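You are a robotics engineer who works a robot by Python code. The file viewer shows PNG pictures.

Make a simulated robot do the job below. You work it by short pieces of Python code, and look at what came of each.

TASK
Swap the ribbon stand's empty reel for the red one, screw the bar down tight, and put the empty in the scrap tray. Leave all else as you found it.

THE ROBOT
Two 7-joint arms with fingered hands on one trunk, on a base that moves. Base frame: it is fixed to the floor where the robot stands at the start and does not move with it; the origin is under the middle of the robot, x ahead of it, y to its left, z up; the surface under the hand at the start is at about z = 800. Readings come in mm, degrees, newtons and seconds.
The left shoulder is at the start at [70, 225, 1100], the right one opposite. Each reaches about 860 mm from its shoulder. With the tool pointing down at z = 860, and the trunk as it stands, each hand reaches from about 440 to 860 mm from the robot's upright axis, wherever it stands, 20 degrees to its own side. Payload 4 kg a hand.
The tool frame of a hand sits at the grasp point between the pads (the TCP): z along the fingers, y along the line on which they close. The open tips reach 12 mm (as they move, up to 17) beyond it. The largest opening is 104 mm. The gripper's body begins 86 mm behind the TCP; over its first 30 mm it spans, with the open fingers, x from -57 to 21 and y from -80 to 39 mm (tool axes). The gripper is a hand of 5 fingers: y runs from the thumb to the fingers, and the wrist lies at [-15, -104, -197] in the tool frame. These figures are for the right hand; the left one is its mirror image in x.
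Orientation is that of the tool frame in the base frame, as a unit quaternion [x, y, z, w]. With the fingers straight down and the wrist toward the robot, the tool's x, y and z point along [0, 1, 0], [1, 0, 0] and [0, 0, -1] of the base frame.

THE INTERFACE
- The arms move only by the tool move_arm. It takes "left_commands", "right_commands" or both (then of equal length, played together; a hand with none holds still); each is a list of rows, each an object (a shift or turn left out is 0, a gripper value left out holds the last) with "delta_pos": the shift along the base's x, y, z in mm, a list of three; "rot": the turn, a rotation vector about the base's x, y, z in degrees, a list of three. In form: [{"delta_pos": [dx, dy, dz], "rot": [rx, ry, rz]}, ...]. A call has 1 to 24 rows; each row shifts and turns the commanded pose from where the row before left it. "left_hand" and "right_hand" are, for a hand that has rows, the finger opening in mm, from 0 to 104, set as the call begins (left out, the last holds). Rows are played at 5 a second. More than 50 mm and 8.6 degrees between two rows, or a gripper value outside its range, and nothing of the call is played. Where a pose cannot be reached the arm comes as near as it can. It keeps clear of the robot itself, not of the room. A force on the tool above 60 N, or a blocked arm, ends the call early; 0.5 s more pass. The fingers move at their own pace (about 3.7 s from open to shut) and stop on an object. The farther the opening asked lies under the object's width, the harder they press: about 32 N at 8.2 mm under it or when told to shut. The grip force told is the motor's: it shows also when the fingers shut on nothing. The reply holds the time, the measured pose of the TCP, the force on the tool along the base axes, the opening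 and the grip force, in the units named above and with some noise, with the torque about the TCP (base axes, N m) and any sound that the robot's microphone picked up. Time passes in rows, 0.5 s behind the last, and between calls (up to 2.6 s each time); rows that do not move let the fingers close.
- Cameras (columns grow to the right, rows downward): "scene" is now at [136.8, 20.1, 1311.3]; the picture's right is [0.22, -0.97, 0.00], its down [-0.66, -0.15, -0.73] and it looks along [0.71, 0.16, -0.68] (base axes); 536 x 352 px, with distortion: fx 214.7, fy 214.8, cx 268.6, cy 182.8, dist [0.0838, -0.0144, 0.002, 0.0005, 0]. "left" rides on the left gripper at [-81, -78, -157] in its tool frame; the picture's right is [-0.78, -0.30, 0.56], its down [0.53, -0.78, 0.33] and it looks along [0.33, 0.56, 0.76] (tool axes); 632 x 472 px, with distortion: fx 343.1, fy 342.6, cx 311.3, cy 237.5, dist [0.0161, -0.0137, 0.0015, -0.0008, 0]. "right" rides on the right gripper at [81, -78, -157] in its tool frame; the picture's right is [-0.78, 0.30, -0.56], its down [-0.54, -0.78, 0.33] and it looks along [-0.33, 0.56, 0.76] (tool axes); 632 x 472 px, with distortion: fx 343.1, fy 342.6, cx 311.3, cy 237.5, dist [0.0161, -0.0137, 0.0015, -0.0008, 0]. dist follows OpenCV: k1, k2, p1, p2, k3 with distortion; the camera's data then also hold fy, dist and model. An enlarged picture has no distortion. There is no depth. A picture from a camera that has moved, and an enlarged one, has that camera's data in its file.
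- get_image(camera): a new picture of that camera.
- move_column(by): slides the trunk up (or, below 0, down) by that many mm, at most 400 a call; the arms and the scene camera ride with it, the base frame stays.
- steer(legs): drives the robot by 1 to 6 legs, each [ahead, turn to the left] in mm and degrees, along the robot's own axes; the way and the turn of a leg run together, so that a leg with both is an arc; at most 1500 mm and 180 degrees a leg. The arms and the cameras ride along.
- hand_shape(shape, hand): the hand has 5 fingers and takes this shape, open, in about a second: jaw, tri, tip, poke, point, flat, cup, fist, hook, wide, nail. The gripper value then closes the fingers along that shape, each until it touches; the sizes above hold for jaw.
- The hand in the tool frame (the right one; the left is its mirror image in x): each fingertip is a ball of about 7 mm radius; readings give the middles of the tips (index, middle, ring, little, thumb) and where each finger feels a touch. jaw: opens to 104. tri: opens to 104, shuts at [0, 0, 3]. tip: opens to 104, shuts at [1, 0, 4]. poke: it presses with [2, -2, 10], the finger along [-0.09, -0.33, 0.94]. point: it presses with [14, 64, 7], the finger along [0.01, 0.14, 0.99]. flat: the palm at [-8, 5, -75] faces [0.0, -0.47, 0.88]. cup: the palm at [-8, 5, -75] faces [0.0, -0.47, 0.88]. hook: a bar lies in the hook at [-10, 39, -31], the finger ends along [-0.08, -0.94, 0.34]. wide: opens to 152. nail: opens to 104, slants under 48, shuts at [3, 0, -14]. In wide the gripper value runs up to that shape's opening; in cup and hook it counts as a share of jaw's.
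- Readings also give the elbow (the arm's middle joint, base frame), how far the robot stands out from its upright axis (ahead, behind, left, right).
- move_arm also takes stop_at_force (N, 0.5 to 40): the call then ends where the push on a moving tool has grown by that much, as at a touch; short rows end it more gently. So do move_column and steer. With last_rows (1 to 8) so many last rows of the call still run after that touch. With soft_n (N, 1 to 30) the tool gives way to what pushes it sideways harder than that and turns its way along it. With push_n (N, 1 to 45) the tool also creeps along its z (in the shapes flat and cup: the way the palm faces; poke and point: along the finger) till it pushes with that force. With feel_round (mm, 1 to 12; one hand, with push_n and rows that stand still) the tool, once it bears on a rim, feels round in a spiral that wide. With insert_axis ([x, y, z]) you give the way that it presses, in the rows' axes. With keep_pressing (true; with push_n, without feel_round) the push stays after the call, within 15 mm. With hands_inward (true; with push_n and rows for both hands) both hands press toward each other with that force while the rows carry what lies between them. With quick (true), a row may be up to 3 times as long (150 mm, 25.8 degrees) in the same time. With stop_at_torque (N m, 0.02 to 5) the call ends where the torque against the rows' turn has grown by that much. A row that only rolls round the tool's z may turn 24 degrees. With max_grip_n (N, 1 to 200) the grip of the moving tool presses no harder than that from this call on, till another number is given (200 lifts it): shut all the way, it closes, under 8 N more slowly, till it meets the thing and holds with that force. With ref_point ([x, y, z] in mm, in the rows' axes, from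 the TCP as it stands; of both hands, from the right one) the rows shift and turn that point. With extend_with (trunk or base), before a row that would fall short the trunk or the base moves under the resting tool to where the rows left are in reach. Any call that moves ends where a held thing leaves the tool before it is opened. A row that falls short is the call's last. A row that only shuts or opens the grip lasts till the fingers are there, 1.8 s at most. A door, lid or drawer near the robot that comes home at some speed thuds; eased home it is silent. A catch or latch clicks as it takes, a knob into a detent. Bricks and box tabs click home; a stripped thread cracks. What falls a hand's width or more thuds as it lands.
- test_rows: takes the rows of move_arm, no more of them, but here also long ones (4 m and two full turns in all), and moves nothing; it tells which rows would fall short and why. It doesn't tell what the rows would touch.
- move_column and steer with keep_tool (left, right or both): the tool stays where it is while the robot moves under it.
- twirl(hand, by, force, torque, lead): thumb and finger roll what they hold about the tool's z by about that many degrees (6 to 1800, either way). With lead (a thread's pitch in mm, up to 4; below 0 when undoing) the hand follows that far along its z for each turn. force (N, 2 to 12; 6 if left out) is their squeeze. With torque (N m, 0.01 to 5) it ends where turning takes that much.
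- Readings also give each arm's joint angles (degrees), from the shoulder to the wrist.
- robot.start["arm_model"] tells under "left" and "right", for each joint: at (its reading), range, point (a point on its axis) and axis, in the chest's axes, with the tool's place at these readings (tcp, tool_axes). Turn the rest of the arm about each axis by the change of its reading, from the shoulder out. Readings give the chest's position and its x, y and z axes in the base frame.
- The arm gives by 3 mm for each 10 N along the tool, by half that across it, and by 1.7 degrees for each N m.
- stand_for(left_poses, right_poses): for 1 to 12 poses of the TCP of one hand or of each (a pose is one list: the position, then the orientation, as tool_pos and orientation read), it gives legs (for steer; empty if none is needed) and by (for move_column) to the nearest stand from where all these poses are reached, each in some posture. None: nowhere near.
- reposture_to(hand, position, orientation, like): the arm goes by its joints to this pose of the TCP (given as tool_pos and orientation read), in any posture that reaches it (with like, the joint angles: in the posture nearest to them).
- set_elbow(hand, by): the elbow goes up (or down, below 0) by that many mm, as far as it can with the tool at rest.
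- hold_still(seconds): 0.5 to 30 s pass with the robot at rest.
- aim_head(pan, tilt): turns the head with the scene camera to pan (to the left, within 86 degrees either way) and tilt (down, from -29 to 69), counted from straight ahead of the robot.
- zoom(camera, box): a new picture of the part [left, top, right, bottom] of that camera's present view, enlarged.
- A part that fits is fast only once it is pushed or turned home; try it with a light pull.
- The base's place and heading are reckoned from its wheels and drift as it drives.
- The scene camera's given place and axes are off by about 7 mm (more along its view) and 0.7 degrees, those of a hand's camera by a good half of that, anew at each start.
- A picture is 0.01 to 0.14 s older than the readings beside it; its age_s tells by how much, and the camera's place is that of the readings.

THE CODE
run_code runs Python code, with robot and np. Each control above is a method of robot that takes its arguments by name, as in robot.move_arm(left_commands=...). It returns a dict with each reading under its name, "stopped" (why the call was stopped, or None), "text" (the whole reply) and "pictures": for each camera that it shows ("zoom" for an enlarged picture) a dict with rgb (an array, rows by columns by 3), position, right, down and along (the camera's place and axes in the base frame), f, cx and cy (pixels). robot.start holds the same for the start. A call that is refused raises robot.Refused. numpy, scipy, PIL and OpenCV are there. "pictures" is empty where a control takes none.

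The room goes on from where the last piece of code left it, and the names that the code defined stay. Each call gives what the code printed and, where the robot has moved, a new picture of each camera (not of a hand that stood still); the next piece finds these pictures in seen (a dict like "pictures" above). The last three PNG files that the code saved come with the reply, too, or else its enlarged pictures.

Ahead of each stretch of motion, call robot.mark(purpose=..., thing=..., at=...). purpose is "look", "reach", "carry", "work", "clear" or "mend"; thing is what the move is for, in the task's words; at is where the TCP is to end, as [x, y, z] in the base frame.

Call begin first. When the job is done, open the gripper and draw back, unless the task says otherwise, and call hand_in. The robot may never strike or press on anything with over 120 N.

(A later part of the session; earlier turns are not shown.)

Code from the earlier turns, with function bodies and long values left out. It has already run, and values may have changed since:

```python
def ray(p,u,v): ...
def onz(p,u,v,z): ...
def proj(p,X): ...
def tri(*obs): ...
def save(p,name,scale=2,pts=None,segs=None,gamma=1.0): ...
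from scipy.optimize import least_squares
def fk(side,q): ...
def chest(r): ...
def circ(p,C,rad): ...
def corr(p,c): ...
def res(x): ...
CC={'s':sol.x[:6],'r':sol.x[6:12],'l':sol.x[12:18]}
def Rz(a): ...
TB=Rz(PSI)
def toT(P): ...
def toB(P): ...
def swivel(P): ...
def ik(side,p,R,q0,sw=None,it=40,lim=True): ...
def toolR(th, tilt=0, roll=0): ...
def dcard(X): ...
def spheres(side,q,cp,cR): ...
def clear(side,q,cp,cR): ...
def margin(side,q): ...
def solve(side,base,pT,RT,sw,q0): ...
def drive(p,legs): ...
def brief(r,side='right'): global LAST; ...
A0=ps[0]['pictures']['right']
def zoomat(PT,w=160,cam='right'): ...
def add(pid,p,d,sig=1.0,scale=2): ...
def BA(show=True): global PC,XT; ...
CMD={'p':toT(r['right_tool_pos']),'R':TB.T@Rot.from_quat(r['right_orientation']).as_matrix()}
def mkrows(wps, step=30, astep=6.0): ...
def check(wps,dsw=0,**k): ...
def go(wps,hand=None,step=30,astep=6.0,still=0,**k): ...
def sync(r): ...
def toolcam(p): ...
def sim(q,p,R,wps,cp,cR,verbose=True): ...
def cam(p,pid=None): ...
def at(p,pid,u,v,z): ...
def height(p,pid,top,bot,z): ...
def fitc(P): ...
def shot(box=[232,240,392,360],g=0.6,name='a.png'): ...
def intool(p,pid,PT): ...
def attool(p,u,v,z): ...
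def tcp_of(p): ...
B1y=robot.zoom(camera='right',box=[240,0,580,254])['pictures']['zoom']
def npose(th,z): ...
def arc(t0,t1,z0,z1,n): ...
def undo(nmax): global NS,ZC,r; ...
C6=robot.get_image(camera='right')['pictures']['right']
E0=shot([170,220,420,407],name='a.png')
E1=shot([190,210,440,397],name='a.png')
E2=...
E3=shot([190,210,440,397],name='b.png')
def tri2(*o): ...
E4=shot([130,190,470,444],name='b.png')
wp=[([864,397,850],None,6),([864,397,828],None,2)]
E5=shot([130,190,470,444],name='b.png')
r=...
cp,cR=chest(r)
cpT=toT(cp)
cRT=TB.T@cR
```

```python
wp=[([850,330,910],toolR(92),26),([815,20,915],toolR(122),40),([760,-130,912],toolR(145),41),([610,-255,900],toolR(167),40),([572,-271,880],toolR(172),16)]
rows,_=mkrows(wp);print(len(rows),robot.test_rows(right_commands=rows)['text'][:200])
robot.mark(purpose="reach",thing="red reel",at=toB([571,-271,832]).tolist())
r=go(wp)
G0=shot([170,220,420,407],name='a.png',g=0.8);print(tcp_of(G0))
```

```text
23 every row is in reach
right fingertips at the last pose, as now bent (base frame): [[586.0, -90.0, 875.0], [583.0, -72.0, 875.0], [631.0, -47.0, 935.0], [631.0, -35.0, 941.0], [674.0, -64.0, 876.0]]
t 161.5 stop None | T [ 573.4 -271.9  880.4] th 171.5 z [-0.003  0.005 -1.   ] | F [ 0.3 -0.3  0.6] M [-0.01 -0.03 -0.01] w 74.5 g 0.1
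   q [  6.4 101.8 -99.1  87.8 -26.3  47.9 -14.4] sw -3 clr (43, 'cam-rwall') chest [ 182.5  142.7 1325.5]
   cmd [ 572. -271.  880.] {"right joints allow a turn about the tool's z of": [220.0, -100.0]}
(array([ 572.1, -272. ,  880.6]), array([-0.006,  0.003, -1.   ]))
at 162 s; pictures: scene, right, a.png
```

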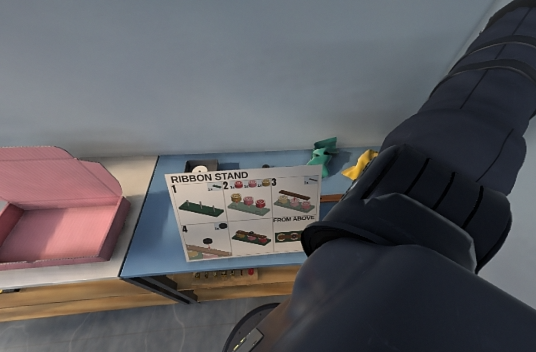

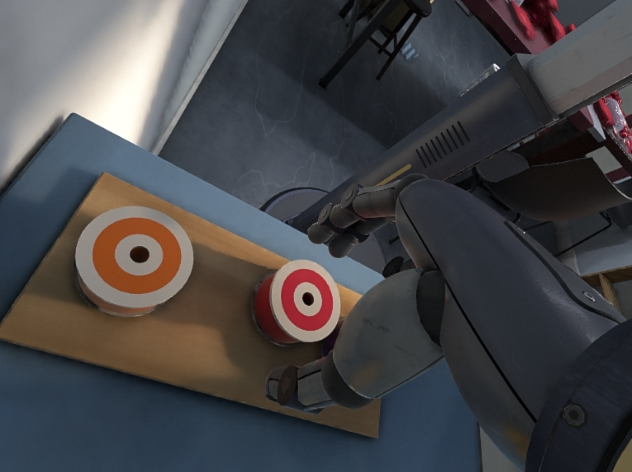

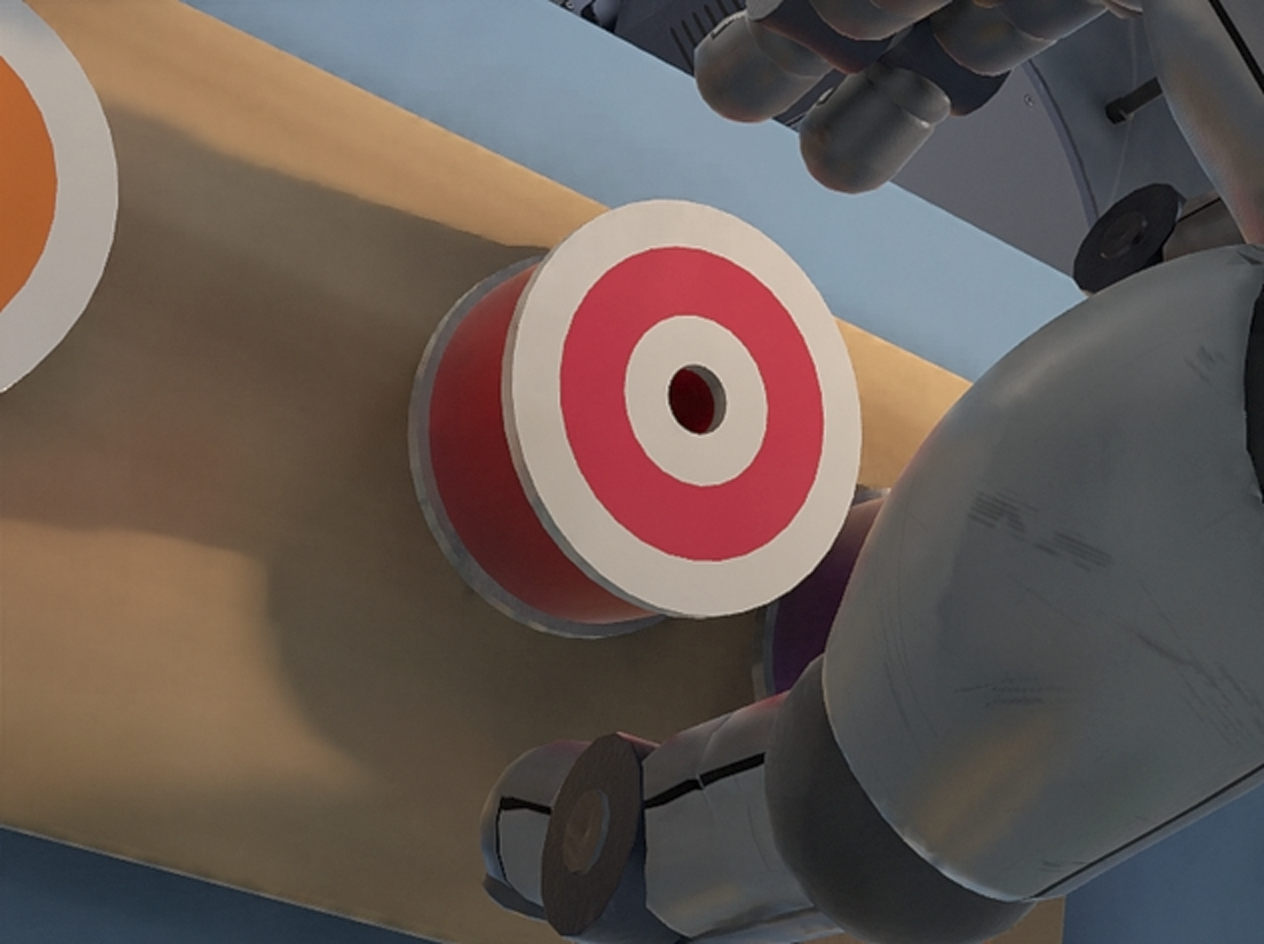

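```python
G0f=robot.get_image(camera='right')['pictures']['right']
rim=[(665,199),(545,260),(511,385),(560,540),(700,617),(810,560),(862,425),(825,295),(750,222)]
for z in (836,840,844,848): print(z,fitc([at(G0,None,u,v,z) for u,v in rim]),at(G0,None,697,399,z).round(1),at(G0f,None,279,508,z).round(1))
print(tri2((B1y,'B1',1091,765),(G0,None,697,399)),tri2((C6,None,287,10),(G0,None,697,399)),tri2((B1y,'B1',1107,657),(G0f,None,279,508)))
print(at(C6,None,287,10,840),at(B1y,'B1',1091,765,840),at(C6,None,504,182,840))
print(at(G0f,None,757,877,809),at(C6,None,502,383,809))
save(cam(G0f),'a.png',pts=toB([[571,-270.8,840.3],[573,-184,840.7]]))
```

```text
836 (array([ 552.7, -248.2,   29.7]), np.float64(1.1)) [ 552.9 -248.   836. ] [ 566.3 -360.7  836. ]
840 (array([ 554.4, -250.5,   29.1]), np.float64(1.08)) [ 554.6 -250.3  840. ] [ 567.8 -360.8  840. ]
844 (array([ 556.1, -252.9,   28.6]), np.float64(1.06)) [ 556.3 -252.7  844. ] [ 569.2 -361.   844. ]
848 (array([ 557.8, -255.2,   28. ]), np.float64(1.04)) [ 558. -255.  848.] [ 570.7 -361.1  848. ]
(array([ 567.5, -260.4,  848.5]), [9.0, 9.0]) (array([ 568.3, -264.2,  848.9]), [10.7, 10.7]) (array([ 567.6, -360.8,  840. ]), [0.2, 0.2])
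[ 572.16094832 -270.66422172  840.        ] [ 568.81532551 -273.39105462  840.        ] [ 572.3112699  -183.62294949  840.        ]
[ 627.62292138 -145.59037566  809.        ] [ 629.56232437 -143.51511302  809.        ]
at 162 s; pictures: a.png
```

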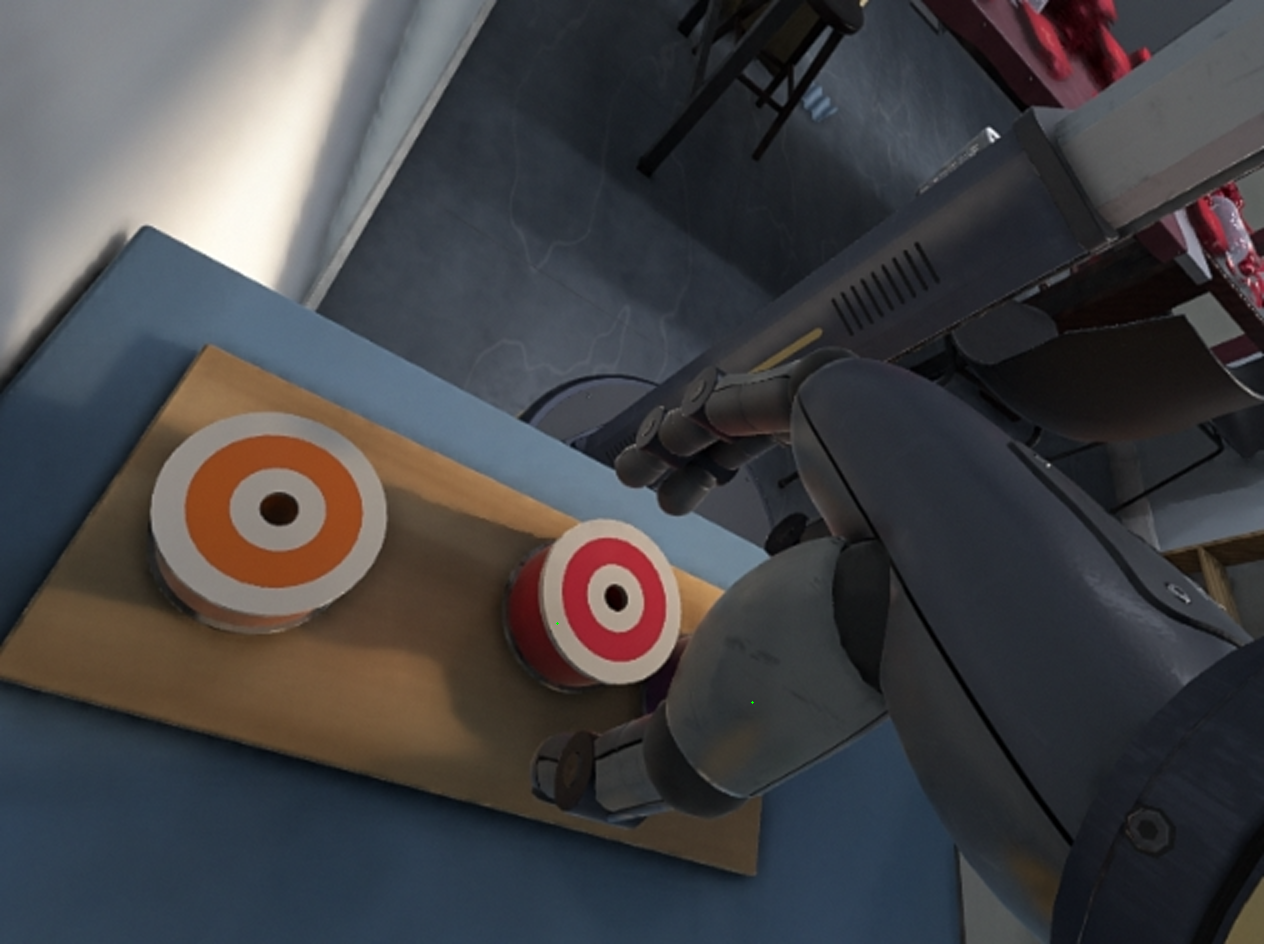

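```python
robot.mark(purpose="reach",thing="red reel",at=toB([554.5,-250,832]).tolist())
wp=[([555,-249.8,866],toolR(172),11)]
check(wp)
r=go(wp)
G1=shot([170,220,420,407],name='a.png',g=0.8);print(tcp_of(G1),intool(G1,None,[554.5,-250.4,840]))
def ring(c,rad,n=48):
    t=np.linspace(0,2*np.pi,n,endpoint=False);return np.array(c)+np.c_[rad*np.cos(t),rad*np.sin(t),0*t]
save(cam(G1),'a.png',pts=toB(np.vstack([ring([554.5,-250.4,840],29),ring([554.5,-250.4,840],4.9,12),ring([554.5,-250.4,808],29)])),gamma=0.8)
```

```text
fixed 3 rows; worst (51, 'cam-rwall', [566.0, -264.0, 875.0]) err 0.1 q [  6. 101. -99.  93. -29.  42. -10.] sw -3
minnorm 3 rows; worst (51, 'cam-rwall', [566.0, -264.0, 875.0]) err 0.1 q [  5. 101. -98.  93. -29.  42. -10.] sw -3
every row is in reach
right fingertips at the last pose, as now bent (base frame): [[563.0, -75.0, 861.0], [560.0, -57.0, 861.0], [608.0, -32.0, 921.0], [608.0, -20.0, 927.0], [651.0, -49.0, 862.0]]
t 162.6 stop None | T [ 554.9 -248.9  866.6] th 171.5 z [-0.003  0.005 -1.   ] | F [-0.4 -0.4 -0.1] M [0.   0.01 0.01] w 74.5 g 0.1
   q [  5.4 100.6 -97.8  92.1 -28.7  43.  -10.3] sw -3 clr (65, 'cam-rwall') chest [ 182.5  142.8 1325.5]
   cmd [ 555.  -249.8  866. ] {"right joints allow a turn about the tool's z of": [210.0, -100.0]}
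(array([ 554.9, -249.6,  866. ]), array([-0.004,  0.002, -1.   ])) [ 0.9  0.2 25.9]
at 163 s; pictures: scene, right, a.png
```

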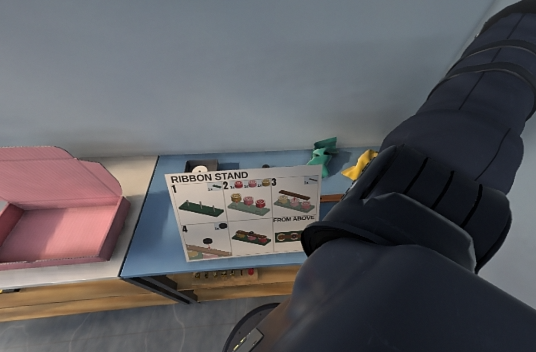

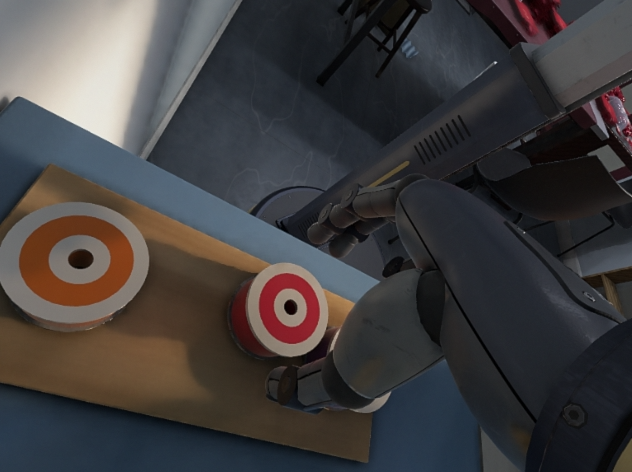

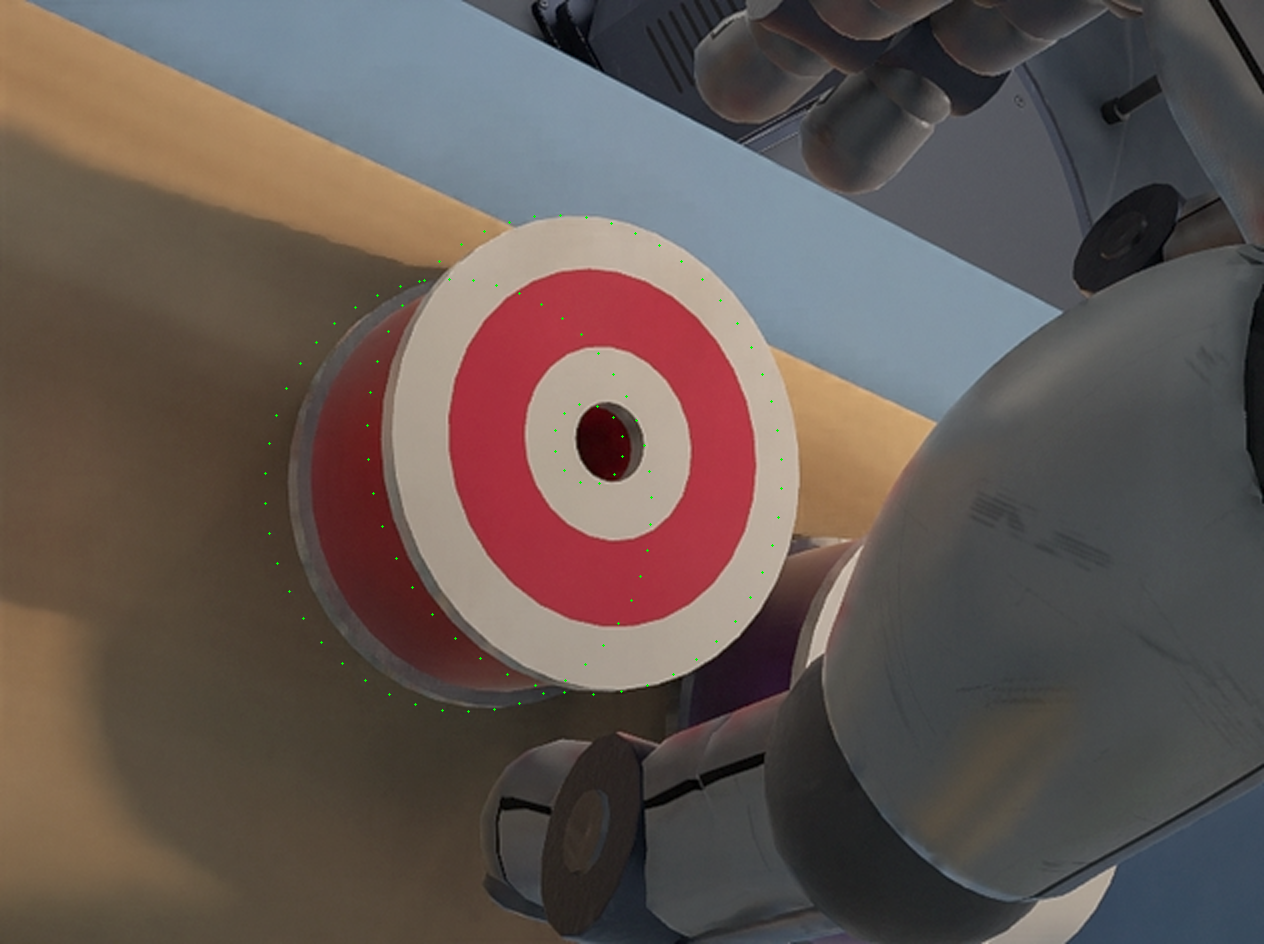

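```python
c=at(G1,None,610,441,840);print(c,at(G1,None,610,441,841))
robot.hold_still(seconds=0.5)
G2=shot([170,220,420,407],name='a.png',g=0.8);print(tcp_of(G2),intool(G2,None,c))
save(cam(G2),'a.png',pts=toB(np.vstack([ring(c,29),ring(c,4.9,12),ring(c-[0,0,31],29),ring([572.5,-183.7,840],29)])),gamma=0.8)
RED=c
```

```text
[ 553.26355728 -247.6118166   840.        ] [ 553.636738   -248.13449612  841.        ]
(array([ 554.8, -249.8,  866.3]), array([-0.005,  0.003, -1.   ])) [-1.8  1.7 26.3]
at 163 s; pictures: scene, a.png
```

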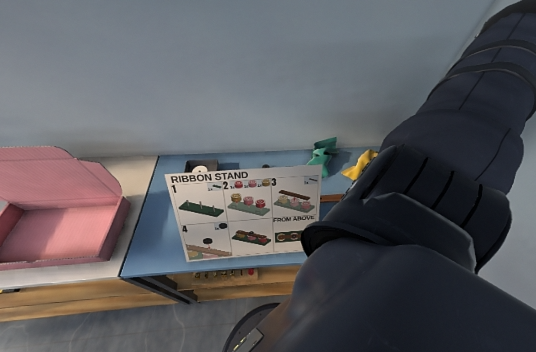

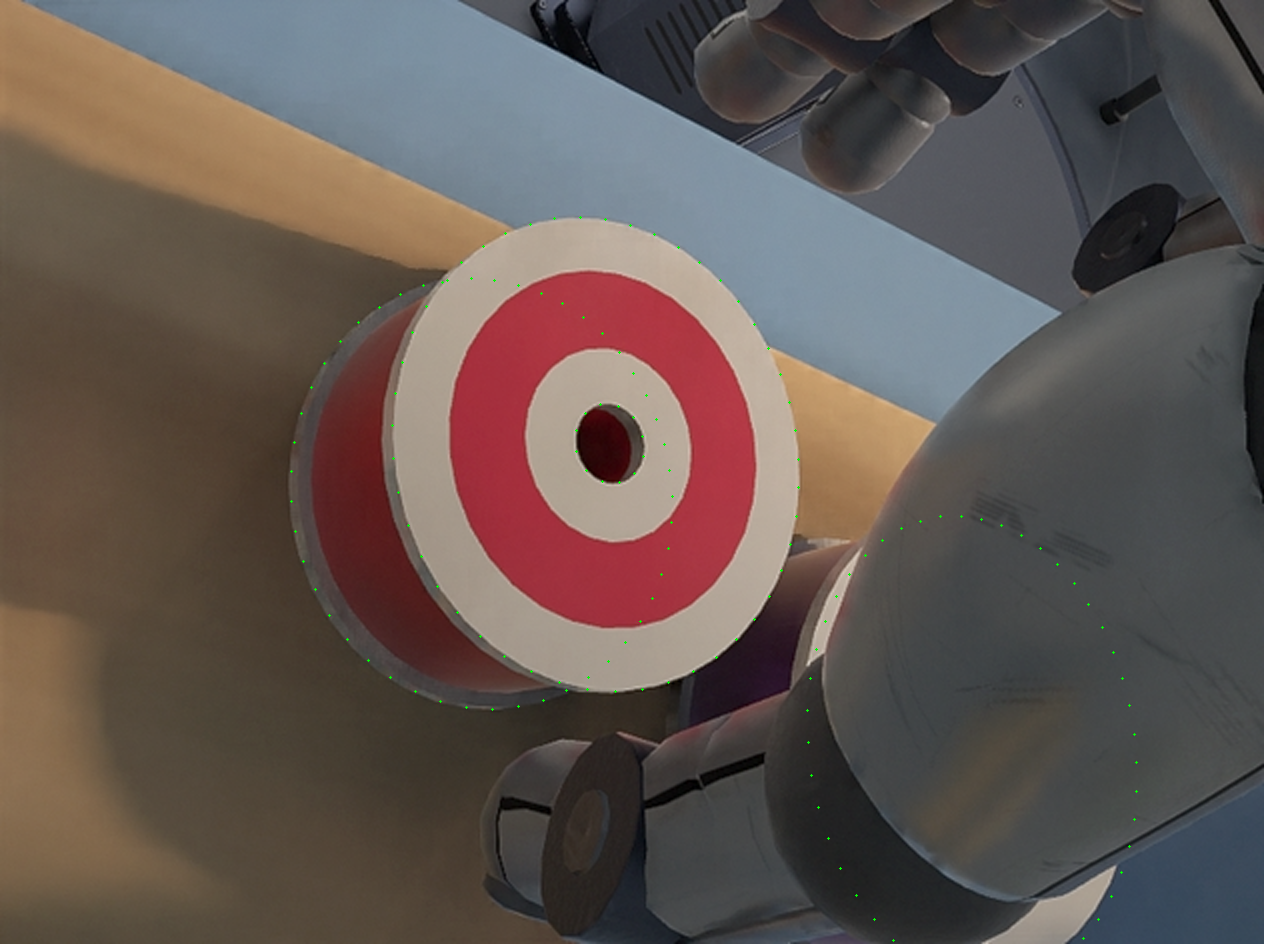

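```python
r=go([([553.6,-247.7,852],None,8),([553.6,-247.7,832.5],None,7)])
G3=shot([190,190,440,377],name='a.png',g=0.8);print(tcp_of(G3),intool(G3,None,RED))
save(cam(G3),'a.png',pts=toB(np.vstack([ring(RED,29),ring(RED,4.9,12),ring(RED-[0,0,31],29)])),gamma=0.8)
```

```text
t 164.6 stop None | T [ 552.9 -247.9  832.3] th 171.4 z [-0.005  0.004 -1.   ] | F [ 0.2 -1.1 -1.1] M [ 0.01 -0.03  0.  ] w 74.5 g 0.2
   q [  5.1  94.9 -98.2  87.3 -27.6  42.  -10.7] sw -4 clr (66, 'cam-rwall') chest [ 182.5  142.7 1325.5]
   cmd [ 553.6 -247.7  832.5] {"right joints allow a turn about the tool's z of": [210.0, -100.0]}
(array([ 552.3, -248.6,  832.1]), array([-0.005,  0.003, -1.   ])) [-1.2 -0.8 -7.9]
at 165 s; pictures: scene, right, a.png
```

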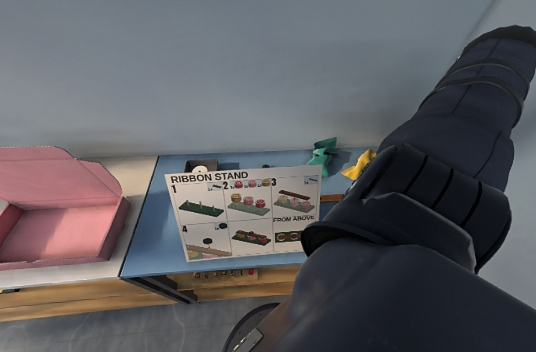

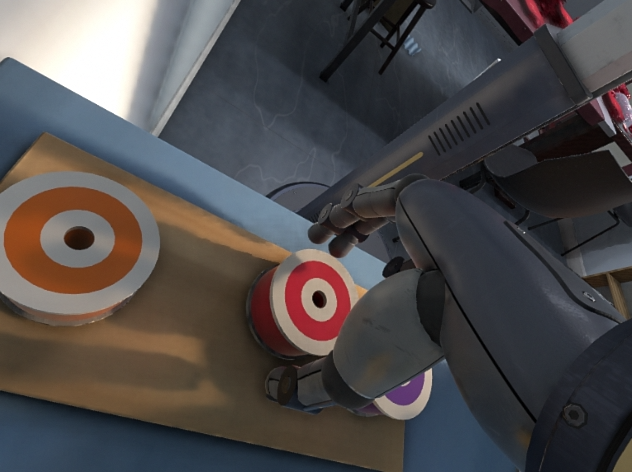

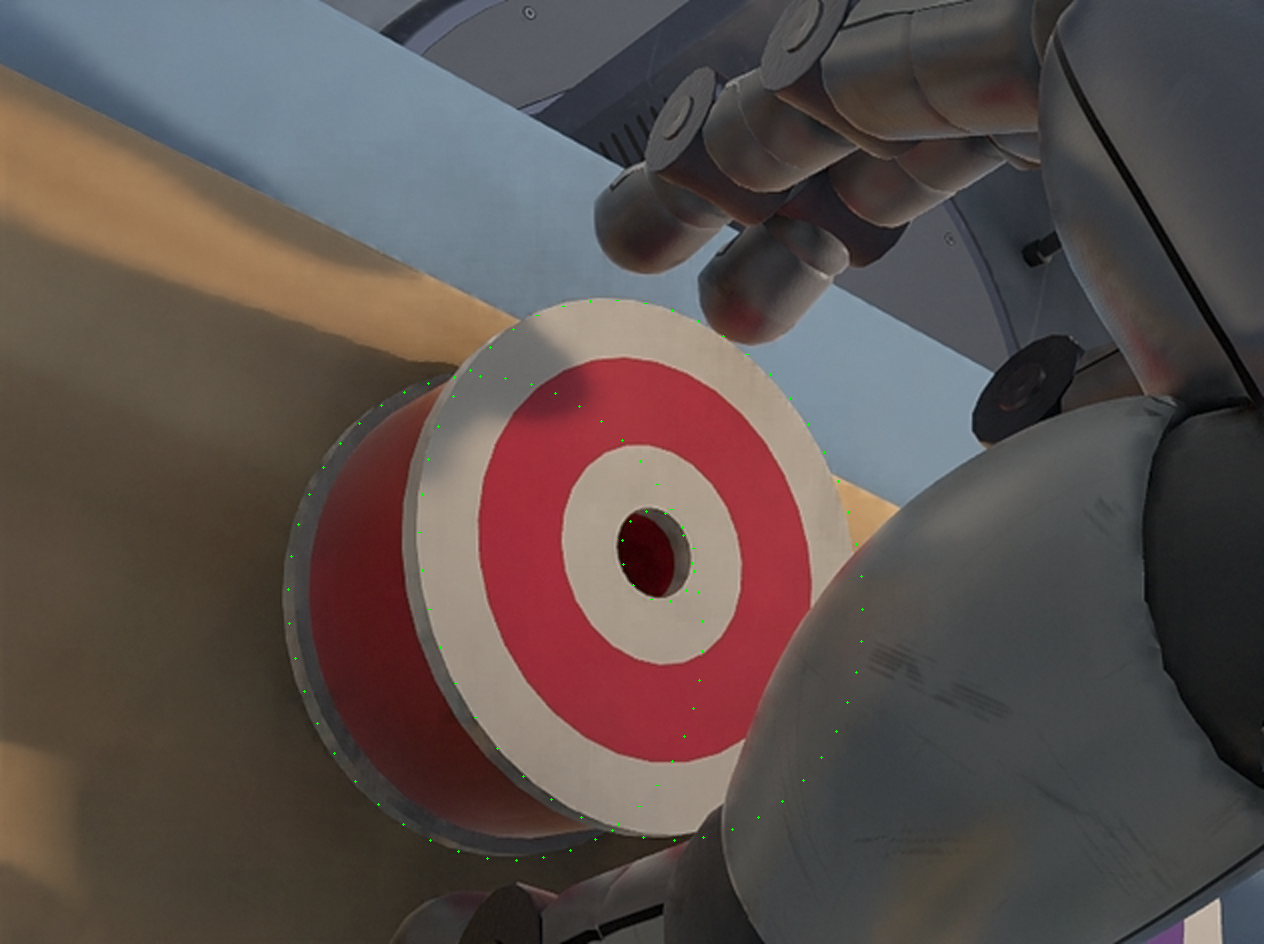

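```python
r=go([(CMD['p']+[0.8,0.7,0],None)],hand=0,max_grip_n=10,still=5);print(r['right_fingertips'])
G4=shot([190,210,440,397],name='a.png',g=0.8);print(tcp_of(G4))
if sum(t is not None for t in r.get('right_touch',[]))>=3:
    robot.mark(purpose="carry",thing="red reel onto the free pin",at=toB([800,55,840]).tolist())
    r=go([(CMD['p']+[0,0,12],None,6),(CMD['p']+[2,0,55],None,15)]);print(r['right_fingertips'])
    G5=shot([190,210,440,397],name='b.png',g=0.8);print(tcp_of(G5))
```

```text
t 166.3 stop None | T [ 554.4 -246.4  832.4] th 171.4 z [-0.003  0.005 -1.   ] | F [0.2 0.3 0.3] M [-0.01  0.    0.  ] w 50.2 g 9.6
   q [  5.1  94.8 -98.   87.3 -27.9  42.1 -10.3] sw -4 clr (68, 'cam-rwall') chest [ 182.6  142.8 1325.5]
   cmd [ 554.4 -247.   832.5] {'left_mean force': [-0.25, 0.03, 0.05], 'right_mean force': [0.0, 0.1, -0.03], 'right_touch': [[7.3, 27.4, 4.4], [-7.6, 26.6, 2.8], None, None, [-0.3, -29.7, 2.9]], "right joints allow a turn about the tool's z of": [210.0, -100.0]}
[[9.0, 32.0, 4.4], [-7.6, 30.7, 3.2], [-24.5, -7.4, -59.8], [-35.9, -6.7, -64.4], [0.0, -34.4, 2.7]]
(array([ 553.4, -247.8,  831.3]), array([-0.005,  0.004, -1.   ]))
t 167.9 stop None | T [ 556.3 -247.5  885.7] th 171.4 z [-0.003  0.005 -1.   ] | F [ 0.4  0.4 -0.9] M [0.01 0.01 0.  ] w 49.9 g 9.9
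   q [  4.7 104.1 -96.6  95.2 -29.2  43.7 -10. ] sw -2 clr (67, 'cam-rwall') chest [ 182.6  142.7 1325.5]
   cmd [ 556.4 -247.   887.5] {'right_touch': [[7.1, 27.2, 3.6], [-8.3, 25.9, 3.1], None, None, [-0.5, -30.4, 2.7]], "right joints allow a turn about the tool's z of": [220.0, -100.0]}
[[8.5, 31.0, 4.0], [-7.6, 30.7, 3.2], [-26.2, -5.1, -64.9], [-37.2, -5.7, -71.0], [1.0, -35.2, 3.3]]
(array([ 556. , -249.2,  885.9]), array([-0.004,  0.002, -1.   ]))
at 168 s; pictures: scene, right, a.png, b.png
```

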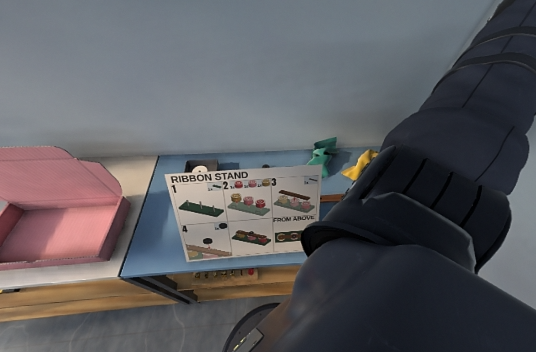

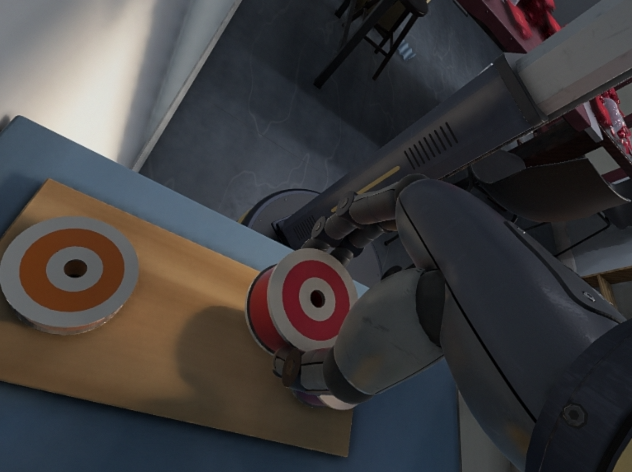

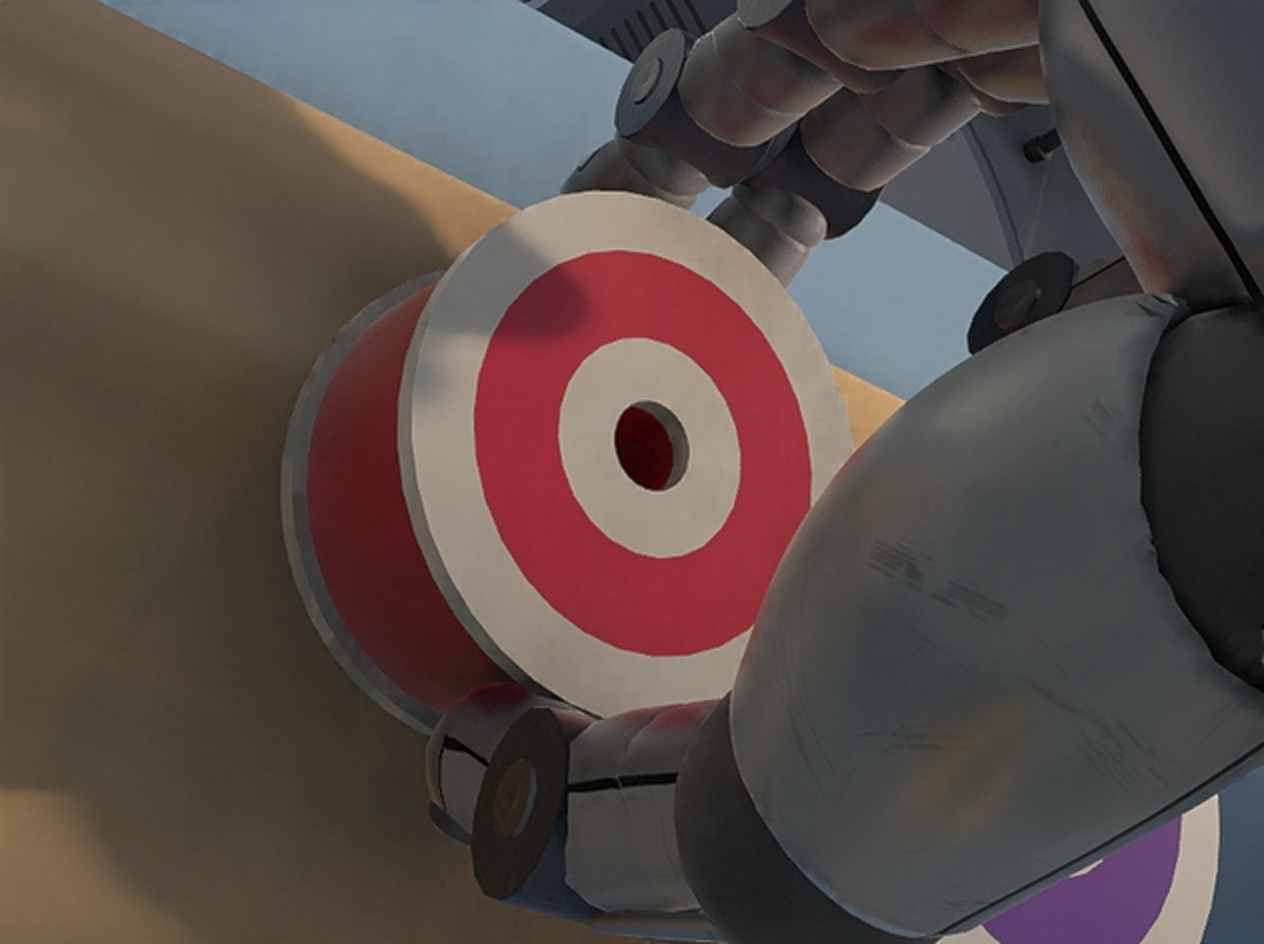

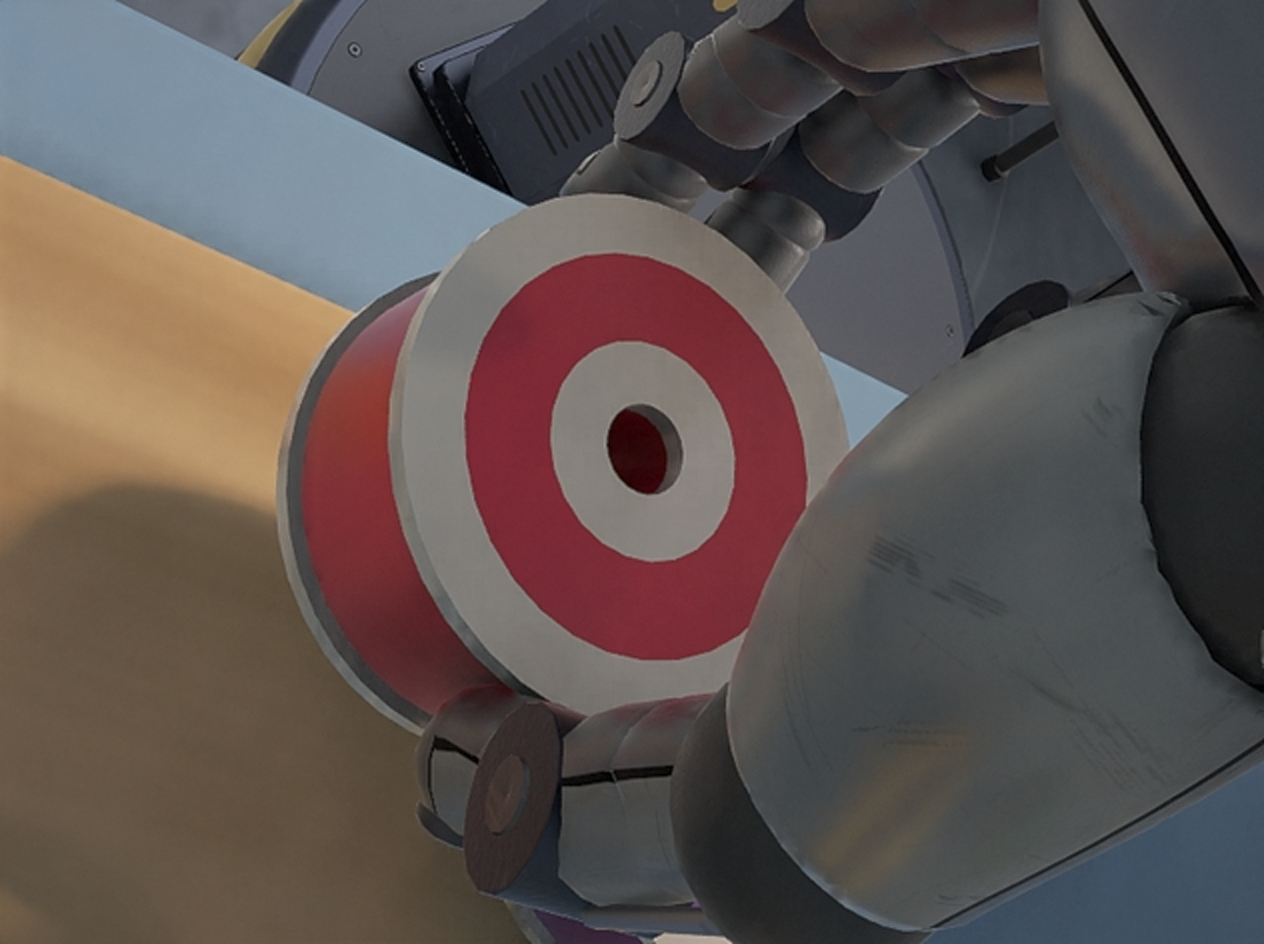

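```python
wp=[([610,-240,903],toolR(167),20),([760,-130,915],toolR(147),33),([797,10,912],toolR(133),30),([799.5,55,898],toolR(130),13)]
check(wp)
r=go(wp);print(r['right_fingertips'])
G6=shot([150,190,450,414],name='a.png',g=0.7);print(tcp_of(G6),intool(G6,None,XT['pinR']))
pb=XT['pinR']*[1,1,0]+[0,0,814]
save(cam(G6),'b.png',pts=toB(np.vstack([ring(pb,4,16),XT['pinM'],XT['pinL'],XT['pinR']])),gamma=0.7)
```

```text
fixed 18 rows; worst (40, 'wrist-back', [800.0, 55.0, 898.0]) err 50.2 q [-66. 130. -15.  74.  32.  60.  19.] sw 3
minnorm 18 rows; worst (56, 'wrist-back', [797.0, 10.0, 912.0]) err 0.2 q [ 25.  79. -56.  73. -50.  67.  67.] sw 69
every row is in reach
right fingertips at the last pose, as now bent (base frame): [[708.0, 318.0, 893.0], [717.0, 333.0, 894.0], [758.0, 329.0, 962.0], [764.0, 338.0, 968.0], [769.0, 291.0, 894.0]]
t 171.8 stop None | T [799.6  55.4 896.4] th 129.8 z [-0.004  0.001 -1.   ] | F [ 0.1 -0.7 -0.1] M [-0.01 -0.02  0.02] w 49.6 g 10.1
   q [ 24.3  78.7 -54.8  71.9 -50.4  67.6  66.8] sw 70 clr (55, 'wrist-back') chest [ 182.6  143.  1325.5]
   cmd [799.5  55.  898. ] {'right_touch': [[7.6, 27.0, 3.8], [-9.2, 26.3, 3.8], None, None, [-0.4, -28.8, 3.4]], "right joints allow a turn about the tool's z of": [240.0, -230.0]}
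[[8.5, 31.0, 4.0], [-8.8, 31.0, 3.9], [-24.4, -3.5, -65.5], [-37.2, -5.7, -71.0], [0.4, -34.8, 3.0]]
(array([799. ,  54.4, 895. ]), array([-0.003,  0.002, -1.   ])) [ 0.8  0.8 32.9]
at 172 s; pictures: scene, right, a.png, b.png
```

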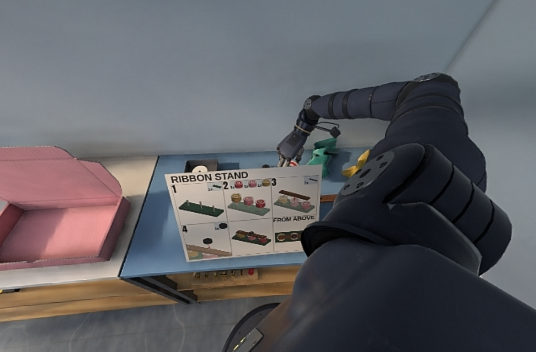

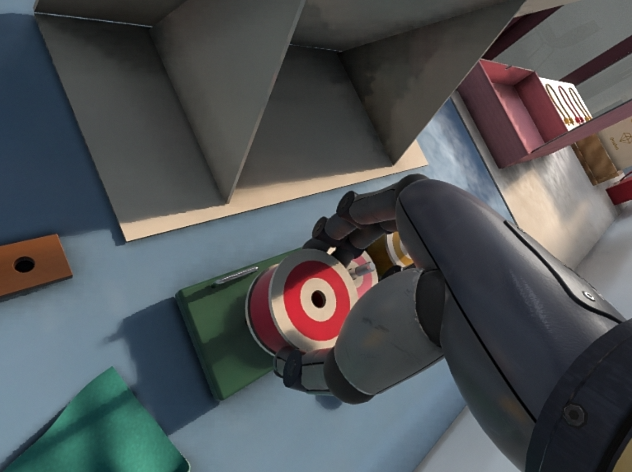

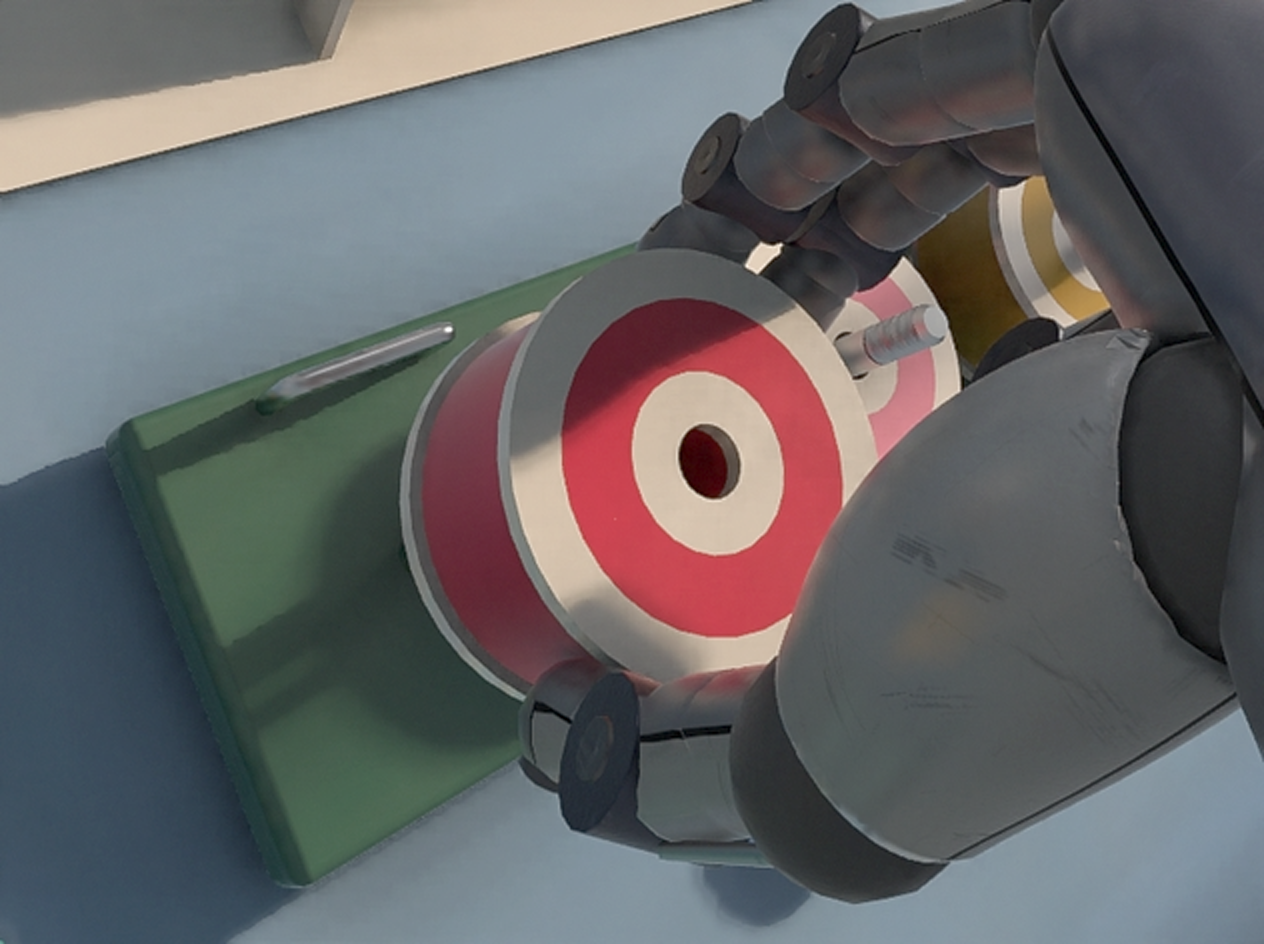

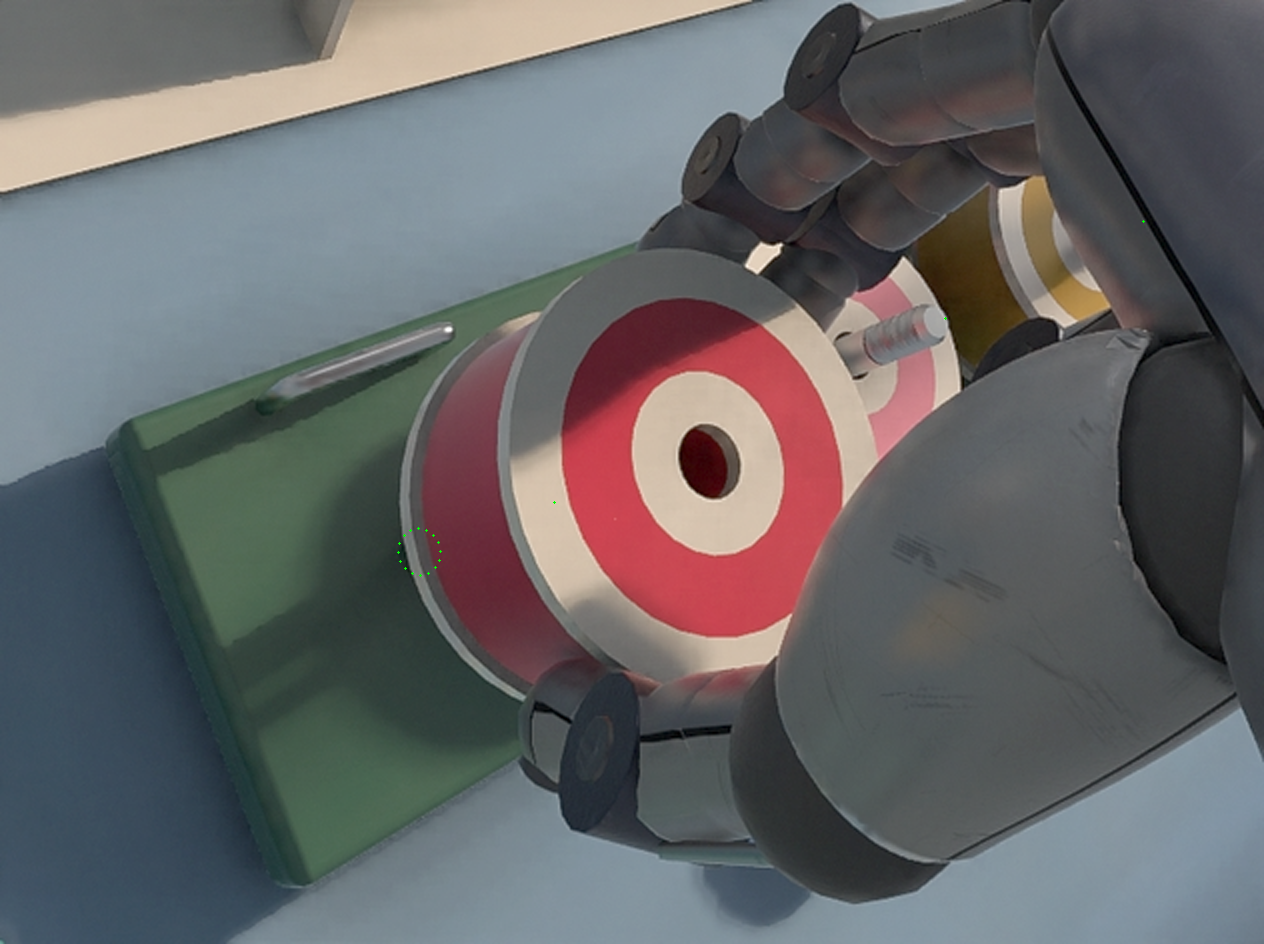

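```python
def px(p,pid,PT): return ((proj(cam(p,pid),toB(PT))+.5)*2-.5).round(1)
print('E0',px(E0,None,XT['pinM'])-(1081,220),px(E0,None,XT['pinR'])-(608,447))
print('E1',px(E1,None,XT['pinR'])-(699,426),'E2',px(E2,None,XT['pinR'])-(679,421))
print('E3',px(E3,None,XT['pinL'])-(1081,201),px(E3,None,pb)-(244,577))
print('G6',px(G6,None,XT['pinM'])-(935,324),px(G6,None,XT['strutR'])-(326,58))
def fitreel(p,circles,x0):
    tc=corr(toolcam(p),CC['r'])
    def res(x):
        n=np.array([x[3],x[4],1.]);n/=np.linalg.norm(n);out=[]
        for dz,rad,pts in circles:
            c=x[:3]+n*dz
            for u,v in pts:
                o,d=ray(tc,(u+.5)/2-.5,(v+.5)/2-.5);P=o+d*((c-o)@n)/(d@n);out.append(np.linalg.norm(P-c)-rad)
        return out
    s=least_squares(res,x0);n=np.array([s.x[3],s.x[4],1.]);print('top',s.x[:3].round(2),'tilt',np.degrees(s.x[3:]).round(1),'bottom',(s.x[:3]+n*33.5).round(2),'res',np.abs(s.fun).max().round(2),np.std(s.fun).round(2));return s.x
def redring(p,c):
    im=p['rgb'].astype(float);m=((im[...,0]/(im[...,1]+3))>1.8).astype(np.uint8);inn=[];out=[]
    for a in np.linspace(0,2*np.pi,40,endpoint=False):
        t=np.arange(27,125,0.25);xs=c[0]+t*np.cos(a);ys=c[1]+t*np.sin(a);v=m[np.round(ys).astype(int),np.round(xs).astype(int)]
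        d=np.diff(v.astype(int));i=np.where(d==1)[0];j=np.where(d==-1)[0]
        if len(i) and len(j) and j[0]>i[0]+40:
            inn.append((xs[i[0]]*2+.5,ys[i[0]]*2+.5))
            if not (0.3<a<1.3): out.append((xs[j[0]]*2+.5,ys[j[0]]*2+.5))
    return inn,out
i0,o0=redring(G2,(305,221));ci=fitc([at(G2,None,u,v,840) for u,v in i0]);co=fitc([at(G2,None,u,v,840) for u,v in o0]);print(ci,co)
i1,o1=redring(G6,(355,230))
x=fitreel(G6,[(0,ci[0][2],i1),(0,co[0][2],o1),(0,29,[(665,248),(510,440),(555,590),(877,456),(790,300)]),(33.5,29,[(400,500),(425,602),(470,662),(515,695)]*3)],[0,0,-8,0,0])
i1,o1=redring(G4,(326,222))
x=fitreel(G4,[(0,ci[0][2],i1),(0,co[0][2],o1),(33.5,29,[(281,495),(315,620),(380,700),(425,732)]*3)],[0,0,-8,0,0])
```

```text
E0 [[0.  7.1]] [[-3.9  6.1]]
E1 [[9.9 6.7]] E2 [[10.3 -3.6]]
E3 [[-3.8  6.2]] [[-9.4  9.2]]
G6 [[10.3 -5.8]] [[ 1.5 -4.4]]
(array([ 553.2, -247.5,   11.9]), np.float64(0.16)) (array([ 553.3, -247.6,   21.8]), np.float64(0.18))
top [-1.01  0.13 -6.04] tilt [-0.8  0.8] bottom [-1.5   0.62 27.46] res 0.58 0.15
top [-0.9   0.59 -6.38] tilt [-1.1  0.7] bottom [-1.53  0.99 27.12] res 0.37 0.16
at 172 s; pictures: none, as the robot has not moved
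```

```python
r=go([([798.7,54.7,893],None,3),([798.7,54.7,878],None,2.5),([798.7,54.7,848],None,4),([798.7,54.7,838],None,2)],stop_at_force=4);print(r['right_fingertips'])
G7=shot([150,190,450,414],name='a.png',g=0.7);print(tcp_of(G7),intool(G7,None,XT['pinR']))
```

```text
t 176.8 stop stopped in row 21 (right hand): the force on the tool changed by as much as was asked; the commanded pose now lies on the row's line, as far along as the tool got | T [800.1  53.9 840. ] th 129.8 z [-0.002  0.002 -1.   ] | F [-0.3  0.3  1. ] M [ 0.02 -0.02  0.01] w 49.4 g 10.1
   q [ 25.8  71.7 -60.   62.8 -49.8  65.8  60.9] sw 69 clr (57, 'wrist-back') chest [ 181.   142.2 1325. ]
   cmd [800.1  53.9 840. ] {'right_touch': [[6.9, 27.2, 3.8], [-9.0, 25.6, 4.0], None, None, [0.0, -29.0, 2.3]], "right joints allow a turn about the tool's z of": [250.0, -220.0], 'stopped in row 21 (right hand)': "the force on the tool changed by as much as was asked; the commanded pose now lies on the row's line, as far along as the tool got"}
[[8.5, 31.0, 4.0], [-7.9, 30.9, 3.8], [-24.4, -3.5, -65.5], [-37.2, -5.7, -71.0], [0.7, -34.9, 3.1]]
(array([798.2,  54.5, 839.7]), array([-0.003,  0.002, -1.   ])) [  0.3   0.4 -22.4]
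at 177 s; pictures: scene, right, a.png
```

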